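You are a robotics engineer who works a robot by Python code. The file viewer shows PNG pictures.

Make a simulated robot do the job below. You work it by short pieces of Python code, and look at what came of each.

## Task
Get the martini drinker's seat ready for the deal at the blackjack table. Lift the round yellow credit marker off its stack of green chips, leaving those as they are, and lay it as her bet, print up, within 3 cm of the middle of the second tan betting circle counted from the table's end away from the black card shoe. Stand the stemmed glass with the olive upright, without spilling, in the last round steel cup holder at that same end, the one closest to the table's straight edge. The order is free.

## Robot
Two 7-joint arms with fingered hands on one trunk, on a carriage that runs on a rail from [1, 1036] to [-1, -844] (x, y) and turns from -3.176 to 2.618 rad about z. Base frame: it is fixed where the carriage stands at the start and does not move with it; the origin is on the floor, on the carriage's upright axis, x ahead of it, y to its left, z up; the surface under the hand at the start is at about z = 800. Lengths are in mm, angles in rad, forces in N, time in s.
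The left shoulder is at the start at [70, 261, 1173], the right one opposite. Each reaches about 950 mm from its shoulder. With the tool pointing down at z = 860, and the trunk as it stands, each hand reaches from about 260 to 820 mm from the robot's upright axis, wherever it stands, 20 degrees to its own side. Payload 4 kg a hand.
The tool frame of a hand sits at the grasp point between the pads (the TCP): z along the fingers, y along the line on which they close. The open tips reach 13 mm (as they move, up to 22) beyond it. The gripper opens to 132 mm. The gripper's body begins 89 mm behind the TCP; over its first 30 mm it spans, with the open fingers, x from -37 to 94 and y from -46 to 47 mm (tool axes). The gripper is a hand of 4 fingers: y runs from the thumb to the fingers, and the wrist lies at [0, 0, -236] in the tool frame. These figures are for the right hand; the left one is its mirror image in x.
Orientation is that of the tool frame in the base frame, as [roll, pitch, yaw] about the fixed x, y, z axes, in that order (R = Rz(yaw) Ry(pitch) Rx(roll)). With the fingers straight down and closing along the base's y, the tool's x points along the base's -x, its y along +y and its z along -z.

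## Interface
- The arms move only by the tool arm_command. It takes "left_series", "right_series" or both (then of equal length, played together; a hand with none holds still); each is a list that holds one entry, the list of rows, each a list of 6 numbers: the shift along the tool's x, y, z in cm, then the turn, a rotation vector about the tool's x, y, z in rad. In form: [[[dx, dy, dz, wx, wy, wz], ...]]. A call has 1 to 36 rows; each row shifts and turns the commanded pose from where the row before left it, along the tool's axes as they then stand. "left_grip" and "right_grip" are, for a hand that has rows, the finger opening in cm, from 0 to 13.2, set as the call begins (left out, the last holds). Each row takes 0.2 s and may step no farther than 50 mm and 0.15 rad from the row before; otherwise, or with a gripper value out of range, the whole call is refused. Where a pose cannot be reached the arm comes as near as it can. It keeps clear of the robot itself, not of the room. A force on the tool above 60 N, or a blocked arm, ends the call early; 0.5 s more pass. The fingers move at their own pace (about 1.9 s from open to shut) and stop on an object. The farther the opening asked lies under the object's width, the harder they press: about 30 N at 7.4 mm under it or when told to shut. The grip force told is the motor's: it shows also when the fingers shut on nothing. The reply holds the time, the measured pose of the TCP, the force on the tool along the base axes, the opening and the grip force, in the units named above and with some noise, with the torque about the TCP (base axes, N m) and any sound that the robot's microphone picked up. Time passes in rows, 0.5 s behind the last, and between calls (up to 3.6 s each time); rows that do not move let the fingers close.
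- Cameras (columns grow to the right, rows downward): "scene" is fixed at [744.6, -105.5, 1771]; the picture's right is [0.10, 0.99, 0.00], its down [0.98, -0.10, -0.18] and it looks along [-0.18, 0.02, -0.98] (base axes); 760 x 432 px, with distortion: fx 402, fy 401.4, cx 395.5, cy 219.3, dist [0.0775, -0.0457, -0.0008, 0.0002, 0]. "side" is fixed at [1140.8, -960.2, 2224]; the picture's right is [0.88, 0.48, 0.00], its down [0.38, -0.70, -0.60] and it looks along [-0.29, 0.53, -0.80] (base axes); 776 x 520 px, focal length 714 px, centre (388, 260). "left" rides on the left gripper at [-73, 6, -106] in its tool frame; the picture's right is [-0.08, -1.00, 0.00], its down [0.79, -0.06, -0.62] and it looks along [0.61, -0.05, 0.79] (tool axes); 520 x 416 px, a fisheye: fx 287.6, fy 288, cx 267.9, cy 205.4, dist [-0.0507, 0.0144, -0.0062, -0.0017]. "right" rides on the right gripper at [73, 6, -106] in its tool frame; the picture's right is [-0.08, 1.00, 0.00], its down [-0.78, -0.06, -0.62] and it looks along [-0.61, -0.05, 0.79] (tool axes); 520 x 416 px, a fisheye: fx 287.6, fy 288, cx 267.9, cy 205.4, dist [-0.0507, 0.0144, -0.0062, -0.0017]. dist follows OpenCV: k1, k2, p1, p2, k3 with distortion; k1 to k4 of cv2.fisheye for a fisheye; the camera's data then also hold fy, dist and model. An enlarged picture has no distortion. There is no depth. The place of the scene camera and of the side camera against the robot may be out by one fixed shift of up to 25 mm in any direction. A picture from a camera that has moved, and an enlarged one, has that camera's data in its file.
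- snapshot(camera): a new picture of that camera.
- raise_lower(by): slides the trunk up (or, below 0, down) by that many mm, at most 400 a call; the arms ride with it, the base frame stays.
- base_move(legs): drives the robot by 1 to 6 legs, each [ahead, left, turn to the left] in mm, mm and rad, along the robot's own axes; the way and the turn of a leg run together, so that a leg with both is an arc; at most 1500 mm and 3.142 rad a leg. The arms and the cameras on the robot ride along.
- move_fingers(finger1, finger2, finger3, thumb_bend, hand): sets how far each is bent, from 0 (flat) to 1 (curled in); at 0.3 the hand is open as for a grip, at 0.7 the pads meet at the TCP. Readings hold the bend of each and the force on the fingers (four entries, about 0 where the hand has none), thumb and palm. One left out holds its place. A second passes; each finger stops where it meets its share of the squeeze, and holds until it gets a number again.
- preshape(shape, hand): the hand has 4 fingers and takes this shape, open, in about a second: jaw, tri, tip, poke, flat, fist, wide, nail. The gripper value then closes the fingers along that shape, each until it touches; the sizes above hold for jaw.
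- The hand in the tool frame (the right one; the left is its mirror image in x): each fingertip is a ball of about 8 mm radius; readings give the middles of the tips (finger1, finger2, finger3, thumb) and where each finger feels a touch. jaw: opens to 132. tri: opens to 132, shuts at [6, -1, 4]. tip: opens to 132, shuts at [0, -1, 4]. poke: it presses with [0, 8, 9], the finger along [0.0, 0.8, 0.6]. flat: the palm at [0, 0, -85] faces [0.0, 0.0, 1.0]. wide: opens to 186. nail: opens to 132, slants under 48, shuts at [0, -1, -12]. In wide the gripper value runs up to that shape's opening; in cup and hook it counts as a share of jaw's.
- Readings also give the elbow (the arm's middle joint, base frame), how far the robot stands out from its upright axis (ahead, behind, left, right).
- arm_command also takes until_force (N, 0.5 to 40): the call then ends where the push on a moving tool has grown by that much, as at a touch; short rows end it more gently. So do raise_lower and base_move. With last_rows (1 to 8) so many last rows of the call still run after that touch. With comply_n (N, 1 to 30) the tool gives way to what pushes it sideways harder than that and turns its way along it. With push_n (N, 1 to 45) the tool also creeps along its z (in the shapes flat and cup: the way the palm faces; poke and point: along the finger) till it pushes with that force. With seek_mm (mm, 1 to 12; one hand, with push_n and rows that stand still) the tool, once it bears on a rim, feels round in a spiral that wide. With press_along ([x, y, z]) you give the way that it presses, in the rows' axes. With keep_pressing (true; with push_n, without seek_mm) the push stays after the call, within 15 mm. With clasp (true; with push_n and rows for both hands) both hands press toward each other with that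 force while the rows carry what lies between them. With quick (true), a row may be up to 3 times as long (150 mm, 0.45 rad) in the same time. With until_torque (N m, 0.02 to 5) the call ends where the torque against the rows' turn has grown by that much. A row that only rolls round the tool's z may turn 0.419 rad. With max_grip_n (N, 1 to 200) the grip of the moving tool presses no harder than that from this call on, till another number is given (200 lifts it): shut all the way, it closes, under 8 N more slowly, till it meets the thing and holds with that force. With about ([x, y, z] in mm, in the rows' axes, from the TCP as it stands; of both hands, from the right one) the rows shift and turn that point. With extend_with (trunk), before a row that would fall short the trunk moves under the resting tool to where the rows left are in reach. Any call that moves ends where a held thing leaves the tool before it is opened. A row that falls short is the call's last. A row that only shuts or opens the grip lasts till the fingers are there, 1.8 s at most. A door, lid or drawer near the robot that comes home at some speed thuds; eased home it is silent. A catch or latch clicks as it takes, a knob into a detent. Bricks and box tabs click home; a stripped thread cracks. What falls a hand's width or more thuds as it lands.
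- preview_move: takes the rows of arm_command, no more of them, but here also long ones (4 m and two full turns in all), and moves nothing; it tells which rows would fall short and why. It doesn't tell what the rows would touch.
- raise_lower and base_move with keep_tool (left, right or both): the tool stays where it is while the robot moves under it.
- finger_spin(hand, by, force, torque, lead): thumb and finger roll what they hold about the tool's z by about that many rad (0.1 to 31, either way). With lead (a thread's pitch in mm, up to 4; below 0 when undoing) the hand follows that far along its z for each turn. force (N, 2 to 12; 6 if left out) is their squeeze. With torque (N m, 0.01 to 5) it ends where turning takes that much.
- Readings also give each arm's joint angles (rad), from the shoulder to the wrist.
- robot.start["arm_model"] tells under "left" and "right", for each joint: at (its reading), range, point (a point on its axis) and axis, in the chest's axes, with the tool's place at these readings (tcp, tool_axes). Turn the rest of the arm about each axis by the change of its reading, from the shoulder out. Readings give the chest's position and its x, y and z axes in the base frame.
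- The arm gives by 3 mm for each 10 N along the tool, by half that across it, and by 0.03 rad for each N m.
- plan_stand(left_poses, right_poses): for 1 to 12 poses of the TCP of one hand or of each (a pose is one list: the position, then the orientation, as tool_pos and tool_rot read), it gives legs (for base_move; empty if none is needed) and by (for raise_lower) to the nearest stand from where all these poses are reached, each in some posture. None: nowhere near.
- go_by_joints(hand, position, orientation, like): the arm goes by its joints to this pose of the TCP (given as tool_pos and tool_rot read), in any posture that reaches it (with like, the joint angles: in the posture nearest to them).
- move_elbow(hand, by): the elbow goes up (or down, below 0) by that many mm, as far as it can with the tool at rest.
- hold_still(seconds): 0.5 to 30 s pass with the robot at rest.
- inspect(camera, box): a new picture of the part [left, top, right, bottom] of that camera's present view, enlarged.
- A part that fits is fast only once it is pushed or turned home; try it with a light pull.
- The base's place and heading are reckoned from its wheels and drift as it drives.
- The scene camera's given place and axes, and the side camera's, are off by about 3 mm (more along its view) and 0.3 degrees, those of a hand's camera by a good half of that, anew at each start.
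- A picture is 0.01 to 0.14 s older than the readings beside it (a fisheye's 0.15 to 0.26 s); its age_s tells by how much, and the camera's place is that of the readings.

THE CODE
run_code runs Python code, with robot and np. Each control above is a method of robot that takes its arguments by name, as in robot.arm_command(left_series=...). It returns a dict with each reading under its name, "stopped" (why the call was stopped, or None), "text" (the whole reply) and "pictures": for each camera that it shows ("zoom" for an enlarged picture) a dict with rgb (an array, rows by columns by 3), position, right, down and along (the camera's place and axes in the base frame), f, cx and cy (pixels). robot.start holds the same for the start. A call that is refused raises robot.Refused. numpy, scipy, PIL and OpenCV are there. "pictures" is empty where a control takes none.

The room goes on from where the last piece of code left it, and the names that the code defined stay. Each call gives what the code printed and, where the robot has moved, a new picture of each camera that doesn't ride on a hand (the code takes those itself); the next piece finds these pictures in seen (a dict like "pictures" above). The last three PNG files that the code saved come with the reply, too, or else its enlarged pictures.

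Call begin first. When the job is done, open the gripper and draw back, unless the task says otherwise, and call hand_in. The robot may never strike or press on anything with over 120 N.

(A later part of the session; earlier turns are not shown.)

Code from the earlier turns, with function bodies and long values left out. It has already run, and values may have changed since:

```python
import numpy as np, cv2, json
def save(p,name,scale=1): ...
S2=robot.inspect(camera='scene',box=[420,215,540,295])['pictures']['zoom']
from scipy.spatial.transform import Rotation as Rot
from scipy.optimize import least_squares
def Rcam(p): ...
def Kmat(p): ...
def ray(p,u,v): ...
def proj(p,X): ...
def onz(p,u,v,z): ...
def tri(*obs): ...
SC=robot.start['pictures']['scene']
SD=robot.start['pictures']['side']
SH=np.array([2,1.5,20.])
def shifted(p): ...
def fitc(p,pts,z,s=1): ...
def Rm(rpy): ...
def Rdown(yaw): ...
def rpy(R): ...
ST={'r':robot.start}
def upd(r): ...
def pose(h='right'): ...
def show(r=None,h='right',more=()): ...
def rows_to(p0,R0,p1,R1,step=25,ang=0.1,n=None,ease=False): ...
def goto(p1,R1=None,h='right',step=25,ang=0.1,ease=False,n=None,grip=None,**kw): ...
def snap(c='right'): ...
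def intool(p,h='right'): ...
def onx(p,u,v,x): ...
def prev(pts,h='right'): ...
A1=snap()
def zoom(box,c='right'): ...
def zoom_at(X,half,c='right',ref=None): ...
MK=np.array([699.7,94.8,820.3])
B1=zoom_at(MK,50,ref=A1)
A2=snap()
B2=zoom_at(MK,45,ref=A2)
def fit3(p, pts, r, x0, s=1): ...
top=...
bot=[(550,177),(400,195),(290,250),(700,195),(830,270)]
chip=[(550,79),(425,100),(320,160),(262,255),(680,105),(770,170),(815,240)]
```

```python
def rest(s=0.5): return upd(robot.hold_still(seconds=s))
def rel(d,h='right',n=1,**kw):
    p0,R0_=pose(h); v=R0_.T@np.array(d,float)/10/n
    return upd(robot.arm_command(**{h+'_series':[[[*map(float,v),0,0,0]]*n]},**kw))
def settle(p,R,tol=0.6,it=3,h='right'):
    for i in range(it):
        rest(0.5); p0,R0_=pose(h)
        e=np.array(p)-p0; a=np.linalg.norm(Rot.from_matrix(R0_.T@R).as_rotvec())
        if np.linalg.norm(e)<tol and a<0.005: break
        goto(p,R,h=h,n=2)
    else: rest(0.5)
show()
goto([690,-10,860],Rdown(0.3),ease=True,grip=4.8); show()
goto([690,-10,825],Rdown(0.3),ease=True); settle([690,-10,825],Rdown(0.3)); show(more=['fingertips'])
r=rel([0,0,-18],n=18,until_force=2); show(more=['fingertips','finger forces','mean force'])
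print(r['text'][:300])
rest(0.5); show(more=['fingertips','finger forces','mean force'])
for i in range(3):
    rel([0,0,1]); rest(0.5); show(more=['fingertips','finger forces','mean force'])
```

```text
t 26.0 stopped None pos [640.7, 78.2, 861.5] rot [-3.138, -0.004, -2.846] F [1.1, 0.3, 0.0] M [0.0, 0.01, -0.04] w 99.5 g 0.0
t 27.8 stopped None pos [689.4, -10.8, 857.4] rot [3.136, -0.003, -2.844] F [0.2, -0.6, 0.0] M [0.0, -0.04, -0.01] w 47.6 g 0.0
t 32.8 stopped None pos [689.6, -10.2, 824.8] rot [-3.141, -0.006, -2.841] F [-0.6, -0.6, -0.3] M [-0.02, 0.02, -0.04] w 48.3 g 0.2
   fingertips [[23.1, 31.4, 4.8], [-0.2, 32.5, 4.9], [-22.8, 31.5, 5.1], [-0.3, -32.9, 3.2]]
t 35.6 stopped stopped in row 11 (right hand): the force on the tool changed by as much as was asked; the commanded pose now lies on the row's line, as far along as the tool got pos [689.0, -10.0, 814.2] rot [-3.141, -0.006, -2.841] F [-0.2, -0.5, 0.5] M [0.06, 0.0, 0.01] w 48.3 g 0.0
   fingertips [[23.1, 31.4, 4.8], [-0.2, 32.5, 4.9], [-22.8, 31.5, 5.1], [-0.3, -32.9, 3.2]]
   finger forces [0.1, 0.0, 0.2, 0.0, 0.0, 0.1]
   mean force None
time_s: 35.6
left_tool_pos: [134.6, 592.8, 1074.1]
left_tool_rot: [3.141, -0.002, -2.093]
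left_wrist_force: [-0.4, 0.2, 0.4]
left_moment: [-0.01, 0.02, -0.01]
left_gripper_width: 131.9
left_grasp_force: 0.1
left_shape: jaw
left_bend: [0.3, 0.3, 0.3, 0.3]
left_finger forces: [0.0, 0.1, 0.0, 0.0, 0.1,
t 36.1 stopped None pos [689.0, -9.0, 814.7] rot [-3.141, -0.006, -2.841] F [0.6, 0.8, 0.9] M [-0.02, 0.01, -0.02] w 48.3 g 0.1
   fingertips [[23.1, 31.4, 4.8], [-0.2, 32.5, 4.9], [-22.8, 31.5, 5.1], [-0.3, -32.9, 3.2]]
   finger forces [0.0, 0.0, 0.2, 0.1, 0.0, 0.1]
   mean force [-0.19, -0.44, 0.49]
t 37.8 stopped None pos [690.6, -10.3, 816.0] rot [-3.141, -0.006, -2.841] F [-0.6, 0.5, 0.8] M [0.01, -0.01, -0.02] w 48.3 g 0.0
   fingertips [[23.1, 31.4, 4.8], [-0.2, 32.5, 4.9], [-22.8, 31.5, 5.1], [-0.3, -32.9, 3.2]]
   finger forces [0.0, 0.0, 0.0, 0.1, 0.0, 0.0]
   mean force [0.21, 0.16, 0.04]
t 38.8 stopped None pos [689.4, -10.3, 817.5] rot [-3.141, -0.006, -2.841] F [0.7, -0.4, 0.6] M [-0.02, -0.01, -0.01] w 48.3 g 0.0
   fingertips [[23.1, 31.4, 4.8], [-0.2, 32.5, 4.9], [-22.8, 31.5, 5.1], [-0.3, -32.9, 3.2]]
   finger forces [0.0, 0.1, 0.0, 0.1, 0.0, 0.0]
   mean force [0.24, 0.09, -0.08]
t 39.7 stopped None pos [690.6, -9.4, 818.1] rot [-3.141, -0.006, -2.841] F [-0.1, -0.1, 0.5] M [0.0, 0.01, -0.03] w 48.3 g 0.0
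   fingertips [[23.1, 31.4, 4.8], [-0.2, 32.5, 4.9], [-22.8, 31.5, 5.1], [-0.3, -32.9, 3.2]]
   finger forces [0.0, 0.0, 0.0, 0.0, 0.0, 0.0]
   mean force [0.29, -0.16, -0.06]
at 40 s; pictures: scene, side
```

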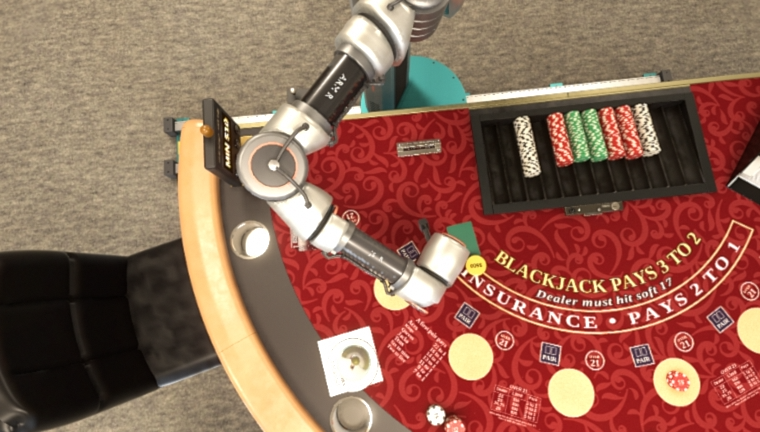

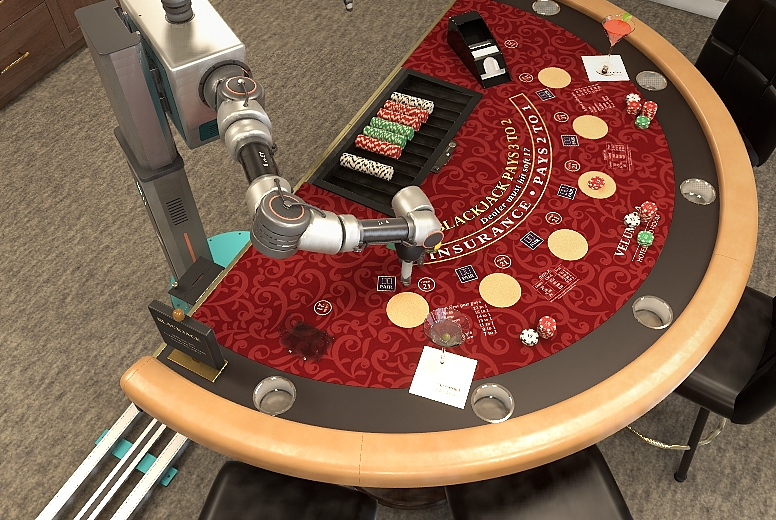

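```python
goto([690,-10,865],Rdown(0.3),ease=True)
goto([701,96,865],Rdown(0.3),ease=True,grip=7.2)
goto([701,96,845],Rdown(0.3),ease=True); settle([701,96,845],Rdown(0.3),tol=1.0); show(more=['fingertips'])
A3=snap(); save(A3,'z1.png',2)
B3=zoom_at(MK,65,ref=A3); save(B3,'z2.png',2)
```

```text
t 47.5 stopped None pos [701.2, 97.9, 846.3] rot [3.141, -0.003, -2.84] F [-0.2, 0.6, 0.3] M [0.02, 0.01, 0.0] w 70.2 g 0.0
   fingertips [[23.7, 43.2, 5.0], [0.1, 42.8, 4.8], [-22.7, 43.1, 5.0], [0.3, -45.0, 2.7]]
at 48 s; pictures: scene, side, z1.png, z2.png
```

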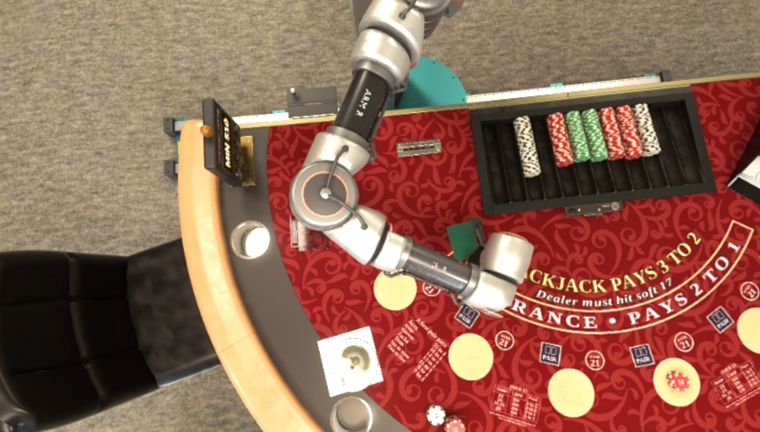

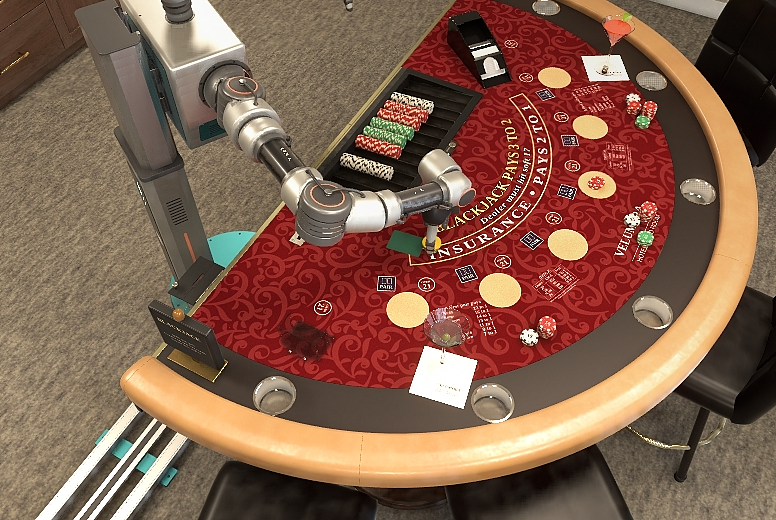

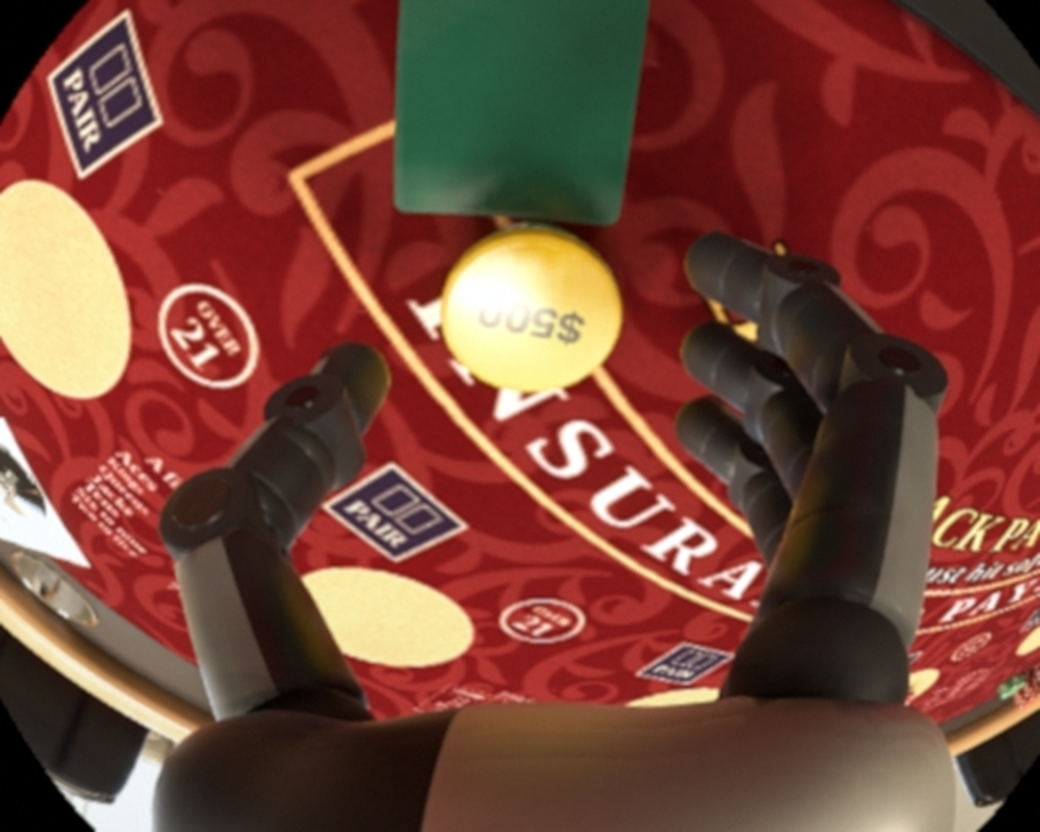

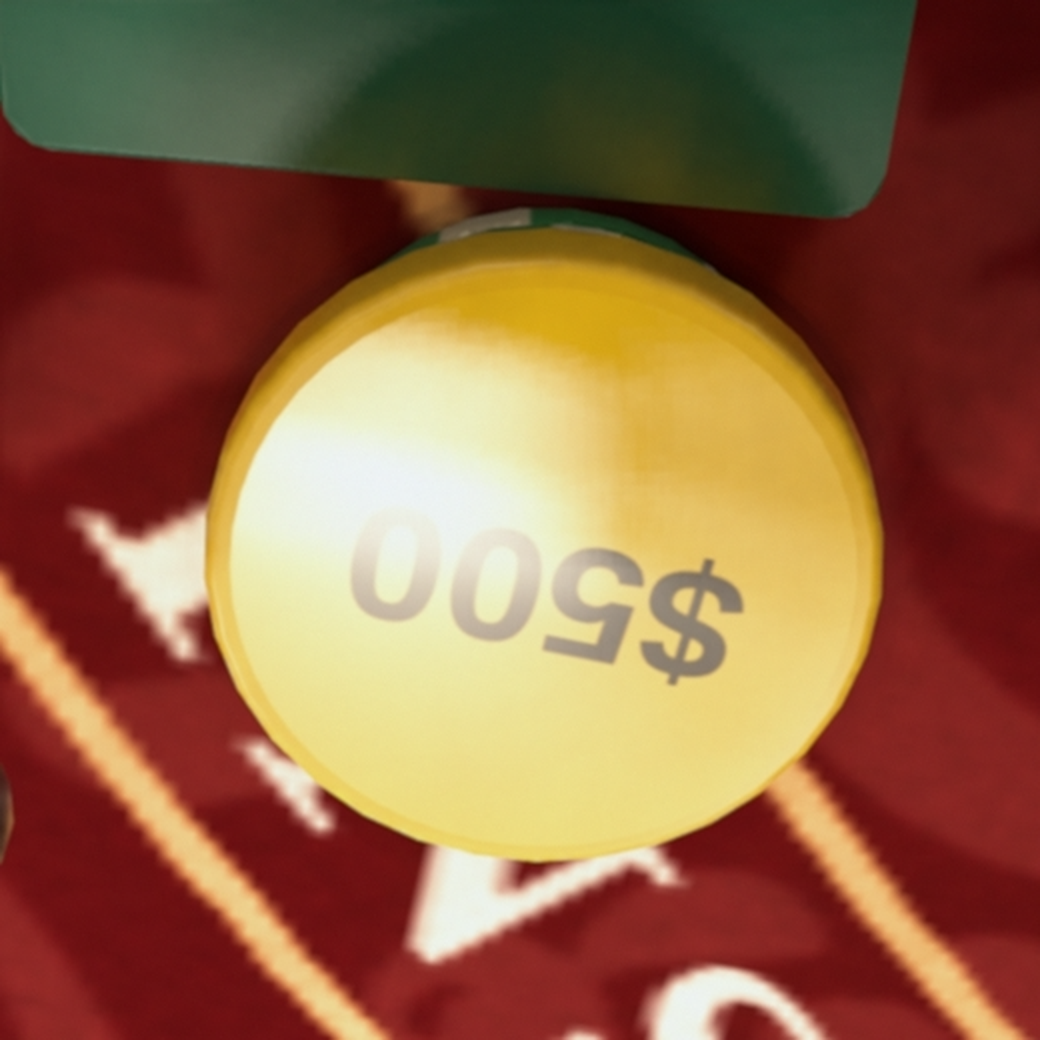

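```python
top3=[(205,555),(228,675),(300,775),(420,840),(545,862),(680,838),(803,757),(868,650),(883,560),(550,258),(330,330),(770,335)]
print(fit3(B3,top3,24.2,MK,2))
for z in (818,819,820): print(z,fitc(B3,top3,z,2),fitc(B2,top,z,2))
print('dollar top',tri((B3,708/2,561/2),(B2,732/2,510/2)),'dollar bot',tri((B3,672/2,684/2),(B2,690/2,627/2)),'5 corner',tri((B3,543/2,650/2),(B2,542/2,594/2)))
print('card',tri((B3,850/2,216/2),(B2,890/2,87/2)),'corner',tri((A3,288/2,176/2),(A2,349/2,336/2)))
T3=intool(A3); print(T3['position'], proj(T3,ST['r']['right_fingertips'])*2)
```

```text
(array([703.3,  96.8, 818. ]), np.float64(0.3))
818 (array([703.3,  96.8,  24.2]), np.float64(0.3)) (array([702.8,  96.8,  24.1]), np.float64(0.25))
819 (array([702.8,  96.7,  24. ]), np.float64(0.3)) (array([701.9,  96.6,  24. ]), np.float64(0.25))
820 (array([702.2,  96.6,  23.8]), np.float64(0.3)) (array([701. ,  96.4,  23.8]), np.float64(0.25))
dollar top (array([698.5, 107.8, 817.7]), [0.1, 0.1]) dollar bot (array([709. , 107.9, 817.7]), [0.1, 0.1]) 5 corner (array([708.4,  98. , 817.4]), [0.0, 0.0])
card (array([679.6, 114.7, 795.5]), [0.0, 0.0]) corner (array([681.1,  18.8, 796. ]), [0.2, 0.2])
[  72.161    5.446 -105.681] [[728.832 260.073]
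 [718.409 352.345]
 [709.533 426.388]
 [349.425 379.593]]
at 48 s; pictures: none, as the robot has not moved
```

```python
goto([701,96,865],Rdown(0.3),ease=True)
goto([690,-10,865],Rdown(0.3),ease=True,grip=4.8)
goto([690,-10,820],Rdown(0.3),ease=True); rest(0.5); show()
for i in range(12):
    rel([0,0,-1]); r=rest(0.6)
    print(r['right_tool_pos'],r['right_mean force'],r['right_finger forces'],r['right_fingertips'])
    if r['right_mean force'][2]>4: break
A4=snap(); save(A4,'z1.png',2)
zs=zoom_at([690,-10,815],30,'side',ref=shifted(SD)); save(zs,'z2.png',1.5)
print([ (k,v) for k,v in r.items() if 'touch' in k])
goto([690,-10,865],Rdown(0.3),ease=True); show()
```

```text
t 51.4 stopped None pos [688.0, -9.5, 820.6] rot [-3.139, -0.004, -2.839] F [-0.1, -1.4, 0.1] M [0.0, -0.02, 0.0] w 47.6 g 0.1
[689.7, -9.5, 819.4] [0.13, 0.09, -0.06] [0.0, 0.0, 0.0, 0.1, 0.0, 0.0] [[23.7, 31.9, 5.6], [0.0, 31.6, 5.0], [-23.2, 31.5, 5.4], [0.5, -32.9, 3.7]]
[689.0, -8.9, 818.6] [0.18, -0.14, 0.03] [0.1, 0.0, 0.1, 0.0, 0.0, 0.1] [[23.7, 31.9, 5.6], [0.0, 31.6, 5.0], [-23.2, 31.5, 5.4], [0.5, -32.9, 3.7]]
[689.5, -9.5, 816.8] [-0.26, -0.07, 0.39] [0.0, 0.0, 0.0, 0.1, 0.1, 0.0] [[23.7, 31.9, 5.6], [0.0, 31.6, 5.0], [-23.2, 31.5, 5.4], [0.5, -32.9, 3.7]]
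[690.4, -9.8, 814.1] [0.15, -0.2, 0.11] [0.0, 0.1, 0.1, 0.1, 0.1, 0.0] [[23.7, 31.9, 5.6], [0.0, 31.6, 5.0], [-23.2, 31.5, 5.4], [0.5, -32.9, 3.7]]
[690.7, -10.0, 814.9] [-0.03, 0.03, 0.8] [0.0, 0.0, 0.9, 0.0, 0.0, 0.1] [[23.7, 31.9, 5.6], [0.0, 31.6, 5.0], [-23.2, 31.5, 5.4], [0.5, -32.9, 3.7]]
[690.6, -9.8, 814.6] [0.22, 0.5, 2.44] [0.1, 1.5, 0.9, 0.0, 0.0, 0.0] [[23.7, 31.9, 5.6], [0.2, 32.3, 5.0], [-23.2, 32.4, 5.0], [0.5, -32.9, 3.7]]
[690.5, -9.8, 814.5] [0.07, 0.3, 2.22] [0.1, 0.7, 1.4, 0.0, 0.0, 0.0] [[23.7, 31.9, 5.6], [0.2, 32.3, 5.0], [-23.2, 32.4, 5.0], [0.5, -32.9, 3.7]]
[689.0, -10.0, 814.3] [0.88, 0.72, 4.36] [1.5, 1.5, 0.0, 0.0, 1.2, 0.1] [[23.7, 31.9, 5.6], [0.2, 32.3, 5.0], [-23.2, 31.3, 3.5], [0.3, -32.9, 3.3]]
[('right_touch', [[23.4, 33.6, 14.2], [-0.1, 33.2, 14.2], None, [0.1, -37.2, 14.4]])]
t 61.2 stopped None pos [691.4, -10.0, 862.1] rot [3.14, -0.002, -2.841] F [0.4, 0.5, 0.1] M [0.02, 0.02, 0.0] w 48.6 g 0.0
at 61 s; pictures: scene, side, z1.png, z2.png
```

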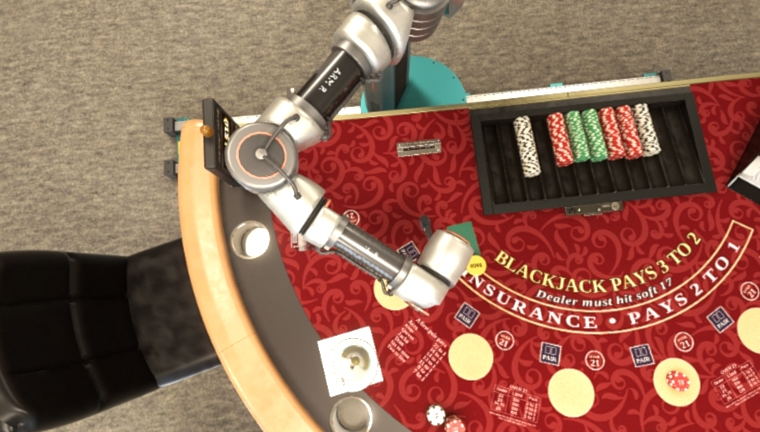

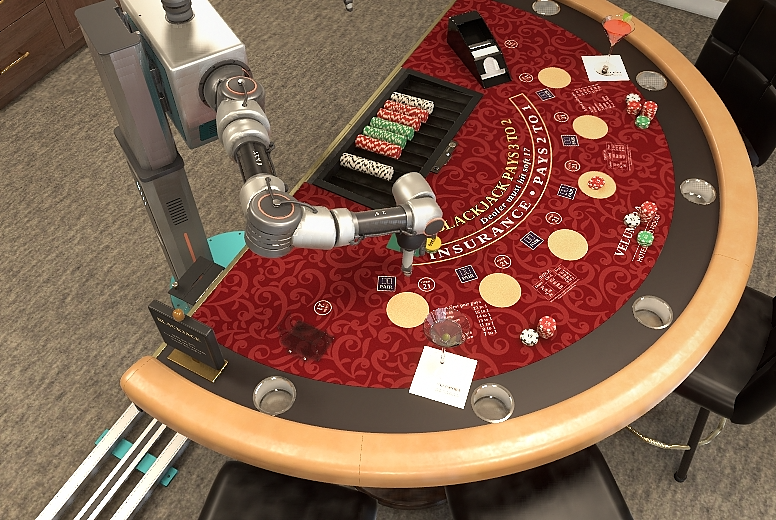

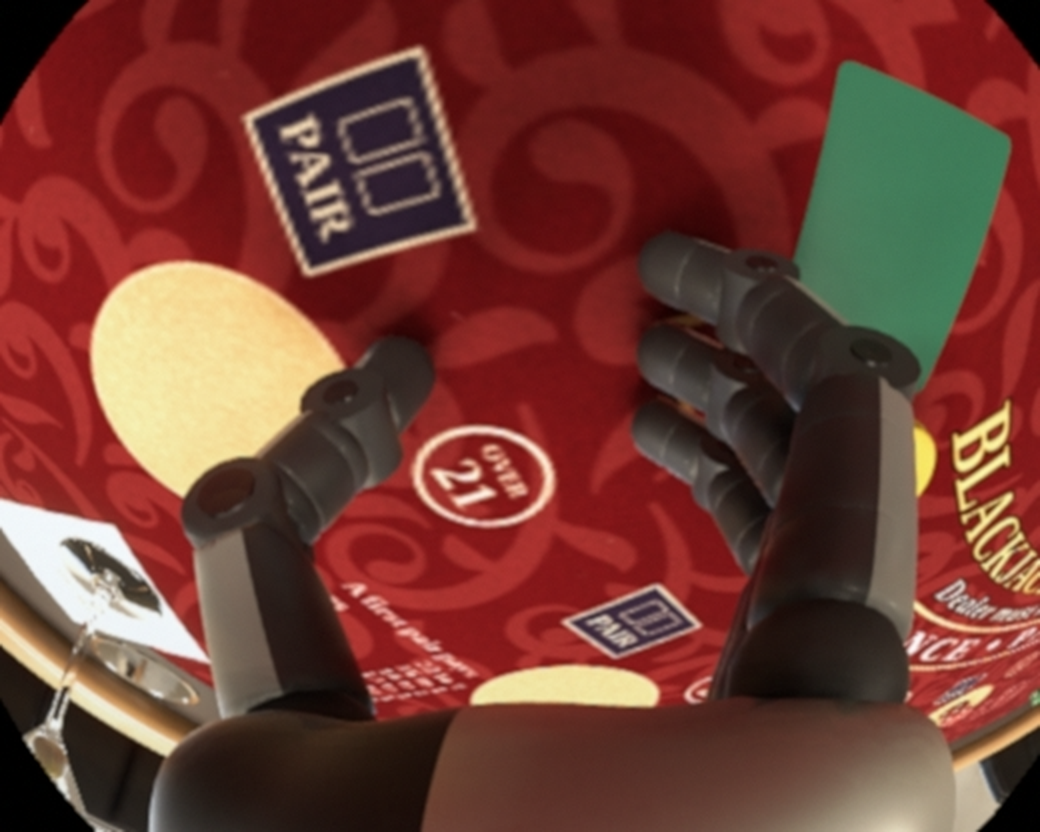

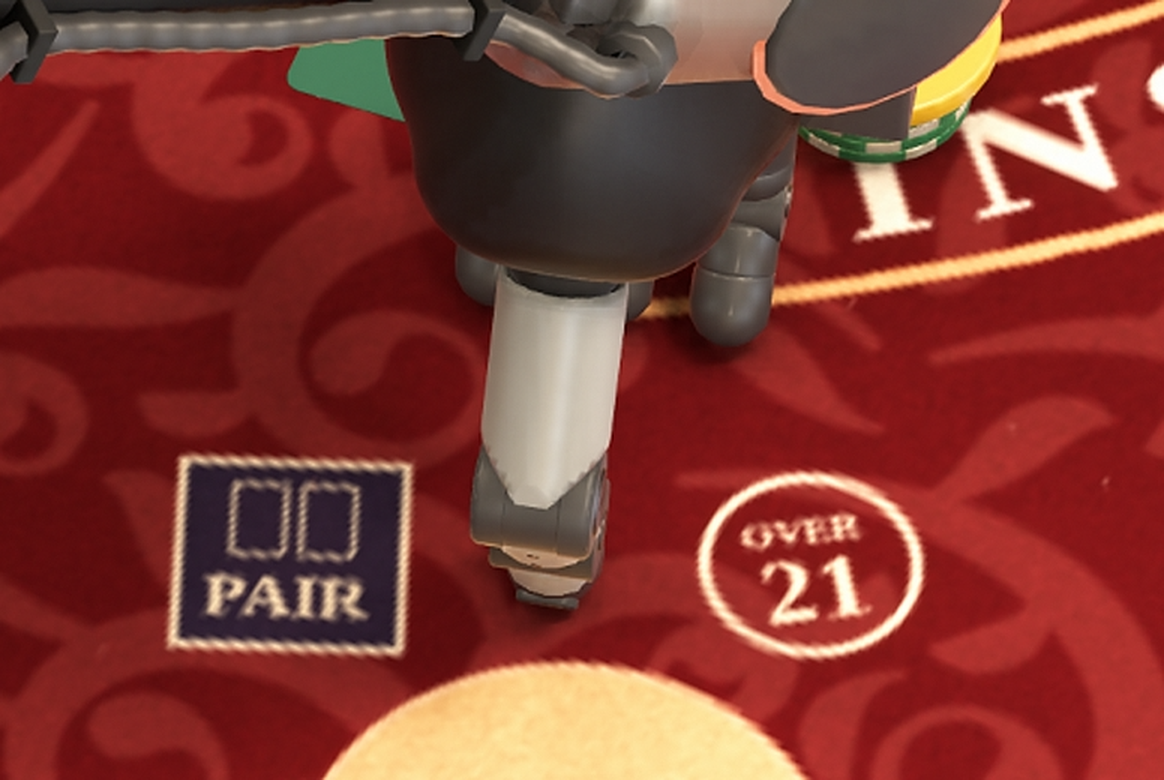

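```python
goto([700.5,96.2,862],Rdown(0.3),ease=True,grip=6.8); rest(); show(more=['elbow'])
goto([700.5,96.2,835],Rdown(0.3),ease=True); rest(); show()
goto([700.5,96.2,822.5],Rdown(0.3),n=5,until_force=4); 
ps=[rest()['right_tool_pos'] for i in range(3)]; print(ps); show(more=['fingertips','elbow','finger forces'])
A5=snap(); save(A5,'z1.png',2)
B5=zoom([160,100,380,260]); save(B5,'z2.png',2)
zs=zoom_at([700,96,815],30,'side',ref=shifted(SD)); save(zs,'z3.png',1.5)
```

```text
t 63.4 stopped None pos [699.0, 95.2, 861.0] rot [-3.138, 0.007, -2.839] F [-0.4, -0.3, -0.1] M [0.01, 0.0, -0.02] w 66.9 g 0.1
   elbow [581.9, -206.7, 1173.9]
t 64.7 stopped None pos [699.7, 97.2, 834.6] rot [-3.141, -0.003, -2.84] F [-0.1, 0.2, 0.3] M [-0.02, 0.0, -0.03] w 67.0 g 0.0
[[700.5, 95.2, 822.8], [700.5, 95.2, 822.9], [700.5, 95.2, 822.9]]
t 67.5 stopped None pos [700.5, 95.2, 822.9] rot [-3.141, -0.003, -2.84] F [0.0, 0.6, -0.2] M [0.01, -0.01, 0.0] w 67.0 g 0.0
   fingertips [[23.0, 41.4, 4.6], [0.2, 40.7, 4.9], [-23.1, 42.4, 4.9], [0.2, -44.6, 2.6]]
   elbow [593.7, -197.4, 1169.3]
   finger forces [0.0, 0.0, 0.0, 0.1, 0.1, 0.0]
at 68 s; pictures: scene, side, z1.png, z2.png, z3.png
```

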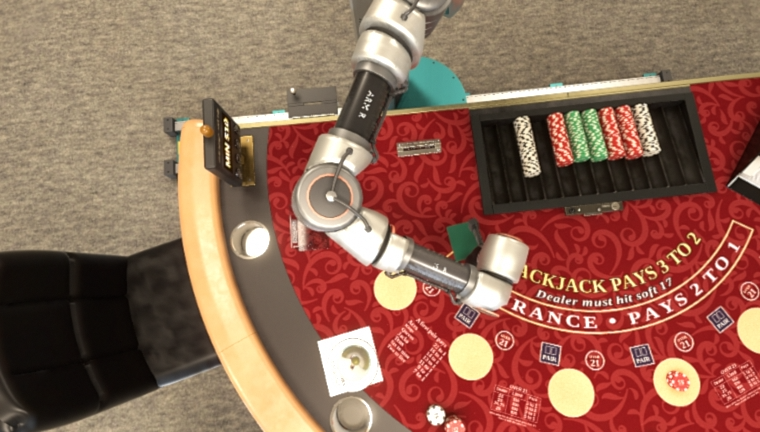

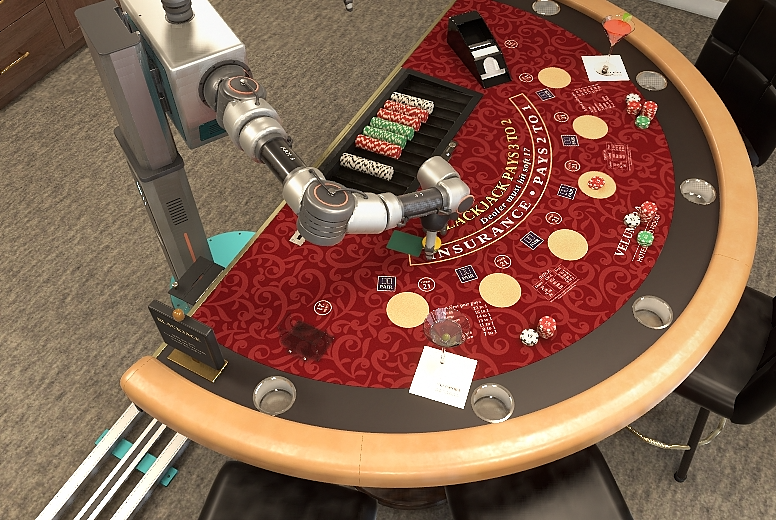

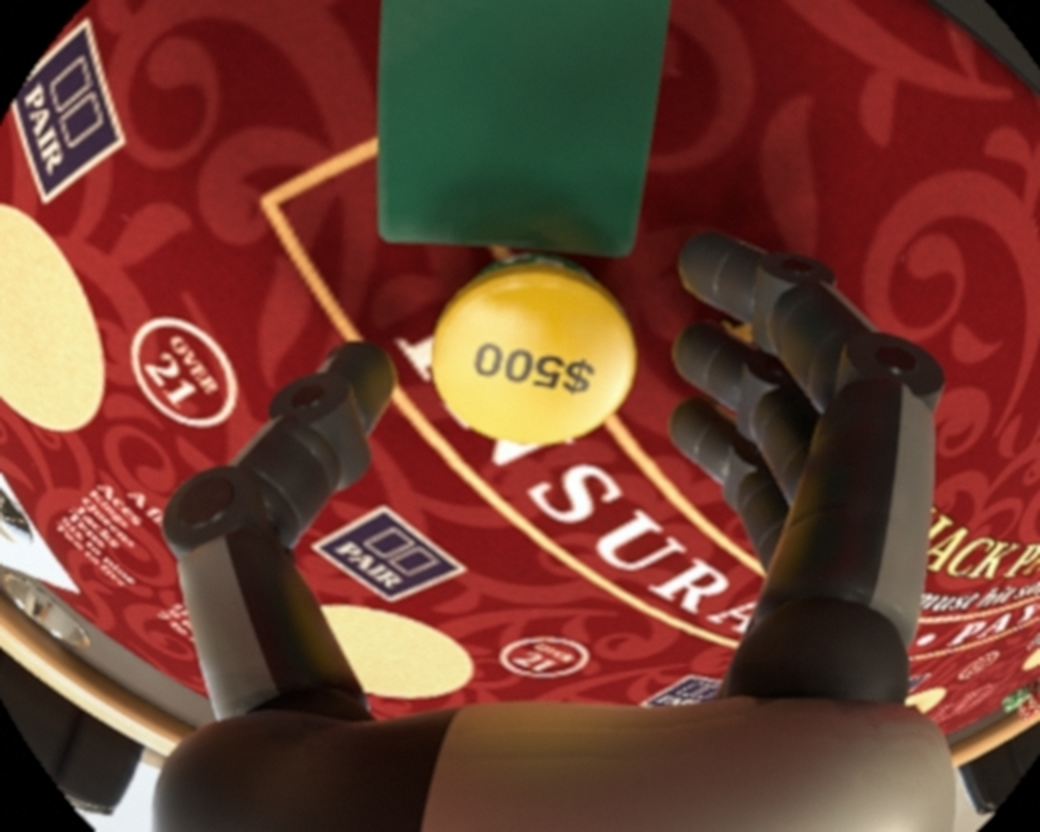

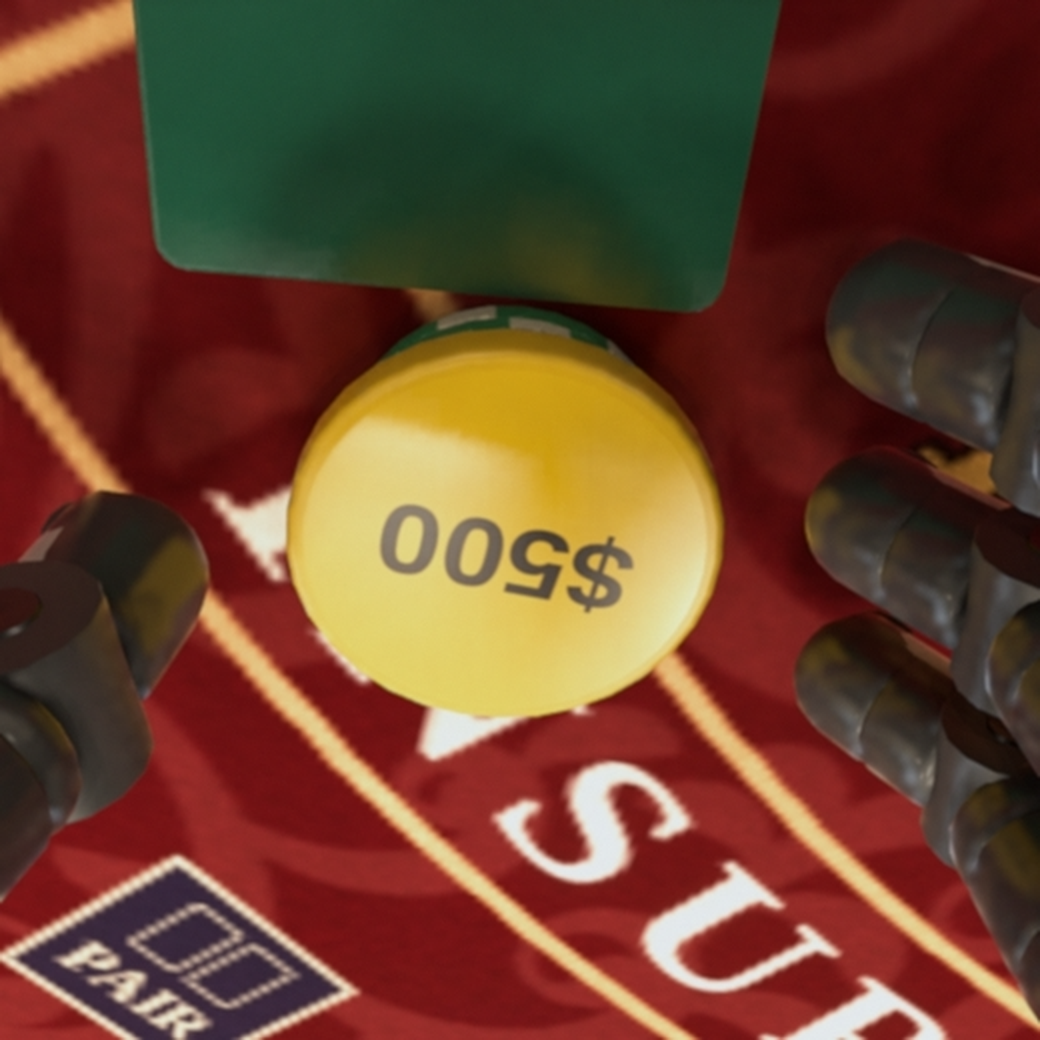

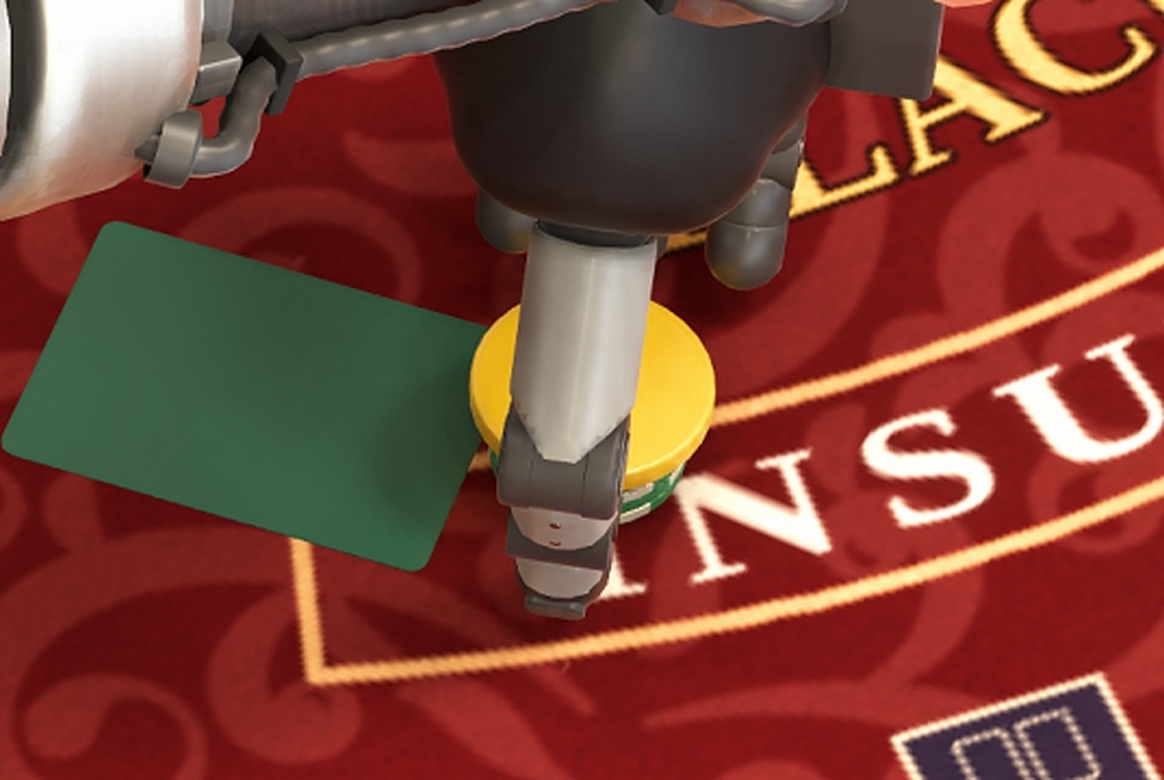

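```python
r=upd(robot.arm_command(right_series=[[[0]*6]*3],right_grip=5.6)); show(more=['fingertips','finger forces','touch'])
r=upd(robot.arm_command(right_series=[[[0]*6]*10],right_grip=0,max_grip_n=6)); show(more=['fingertips','finger forces','touch'])
rest(1.0); show(more=['fingertips','finger forces','touch','mean force'])
B6=zoom([160,100,380,260]); save(B6,'z2.png',2)
zs=zoom_at([700,96,815],30,'side',ref=shifted(SD)); save(zs,'z3.png',1.5)
```

```text
t 68.9 stopped None pos [700.5, 95.2, 822.9] rot [-3.141, -0.003, -2.84] F [-0.8, -0.8, -0.3] M [-0.01, 0.02, 0.0] w 55.6 g 0.1
   fingertips [[23.0, 36.3, 6.4], [-0.8, 36.3, 6.1], [-23.1, 35.7, 4.9], [1.0, -37.7, 3.2]]
   finger forces [0.0, 0.1, 0.0, 0.1, 0.1, 0.0]
   touch None
t 71.5 stopped None pos [700.5, 95.2, 822.9] rot [-3.141, -0.003, -2.84] F [-0.3, 0.0, -0.6] M [-0.02, -0.01, -0.01] w 37.2 g 4.1
   fingertips [[22.6, 18.7, 4.9], [0.0, 29.4, 5.2], [-22.2, 16.7, 5.4], [-0.8, -35.0, 3.4]]
   finger forces [1.9, 0.7, 1.2, 0.1, 3.6, 0.0]
   touch [[18.9, 13.4, 6.5], [0.9, 23.0, 5.6], [-18.2, 11.1, 5.2], [0.9, -26.1, 5.1]]
t 72.5 stopped None pos [700.5, 95.2, 822.9] rot [-3.141, -0.003, -2.84] F [-0.1, 0.8, -0.3] M [0.0, 0.01, -0.04] w 37.2 g 4.4
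   fingertips [[22.6, 18.7, 4.9], [0.0, 29.4, 5.2], [-22.2, 16.7, 5.4], [-0.8, -35.0, 3.4]]
   finger forces [1.9, 0.7, 1.2, 0.0, 3.6, 0.1]
   touch [[17.2, 13.9, 5.6], [1.0, 22.9, 6.5], [-17.9, 12.5, 5.9], [1.0, -25.4, 5.4]]
   mean force [0.22, 0.1, 0.25]
at 72 s; pictures: scene, side, z2.png, z3.png
```

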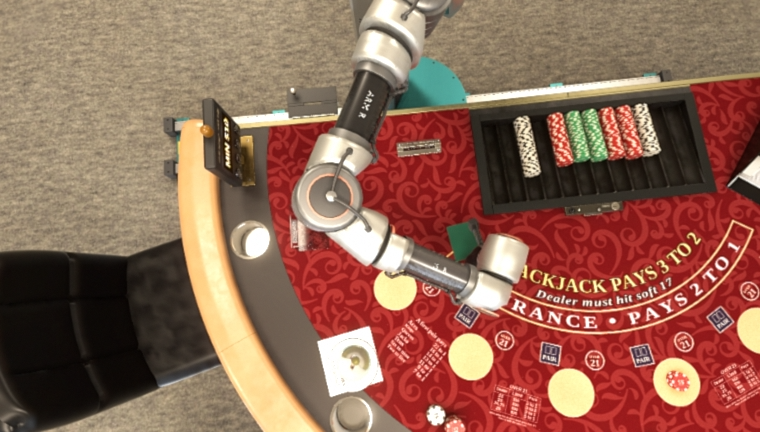

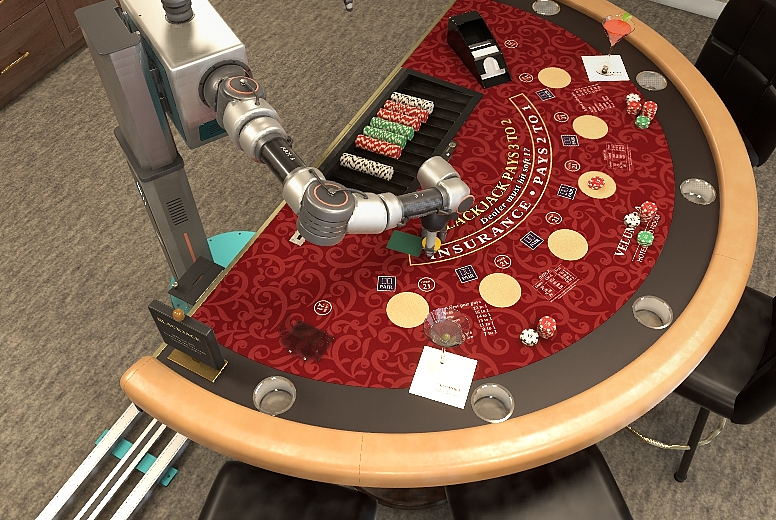

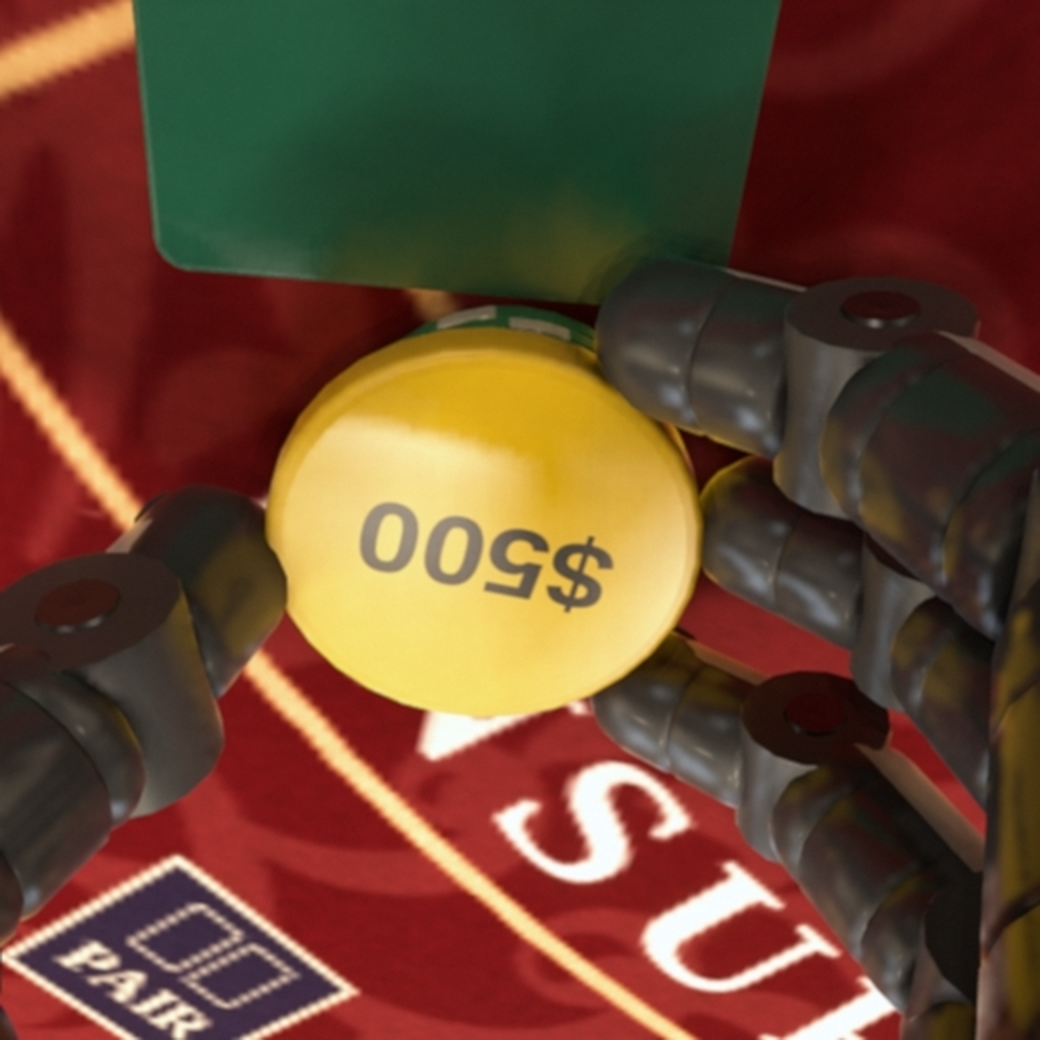

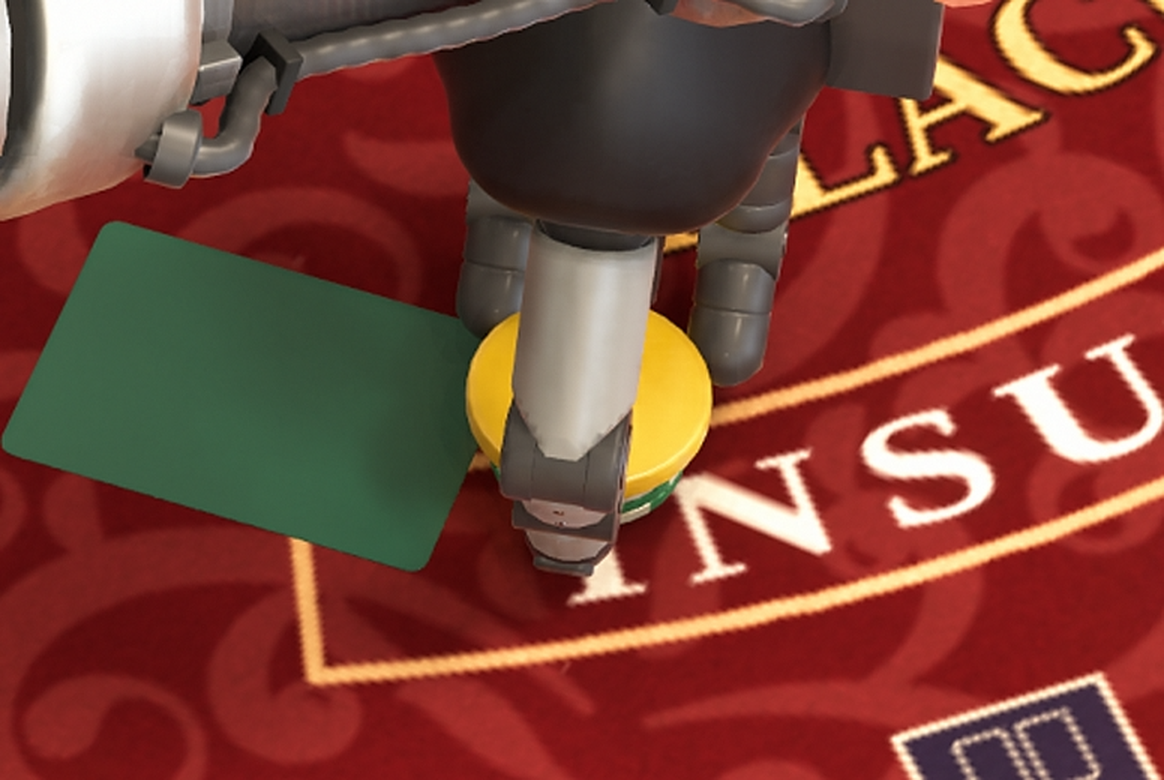

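```python
rel([0,0,12],n=6); rel([0,0,38],n=6); rest(); show(more=['fingertips','finger forces','touch','mean force'])
A7=snap(); save(A7,'z1.png',2)
zs=zoom_at([700,96,830],35,'side',ref=shifted(SD)); save(zs,'z3.png',1.5)
C2=fitc(shifted(SC),[(448,356),(493,357),(470,333),(471,380)],800.4); print(C2)
```

```text
t 76.0 stopped None pos [702.1, 97.1, 875.2] rot [3.14, -0.001, -2.848] F [-0.3, 0.2, -0.1] M [-0.02, -0.04, 0.01] w 37.2 g 6.0
   fingertips [[24.1, 18.2, 5.9], [-0.3, 28.1, 5.7], [-23.2, 16.2, 5.1], [-0.2, -33.0, 3.0]]
   finger forces [1.9, 1.3, 1.4, 0.0, 4.4, 0.0]
   touch [[18.3, 14.1, 6.2], [0.8, 22.8, 6.7], [-18.2, 11.5, 6.1], [1.3, -25.8, 4.7]]
   mean force [0.11, -0.13, -0.03]
(array([906.1,  55.7,  52.1]), np.float64(0.19))
at 76 s; pictures: scene, side, z1.png, z3.png
```

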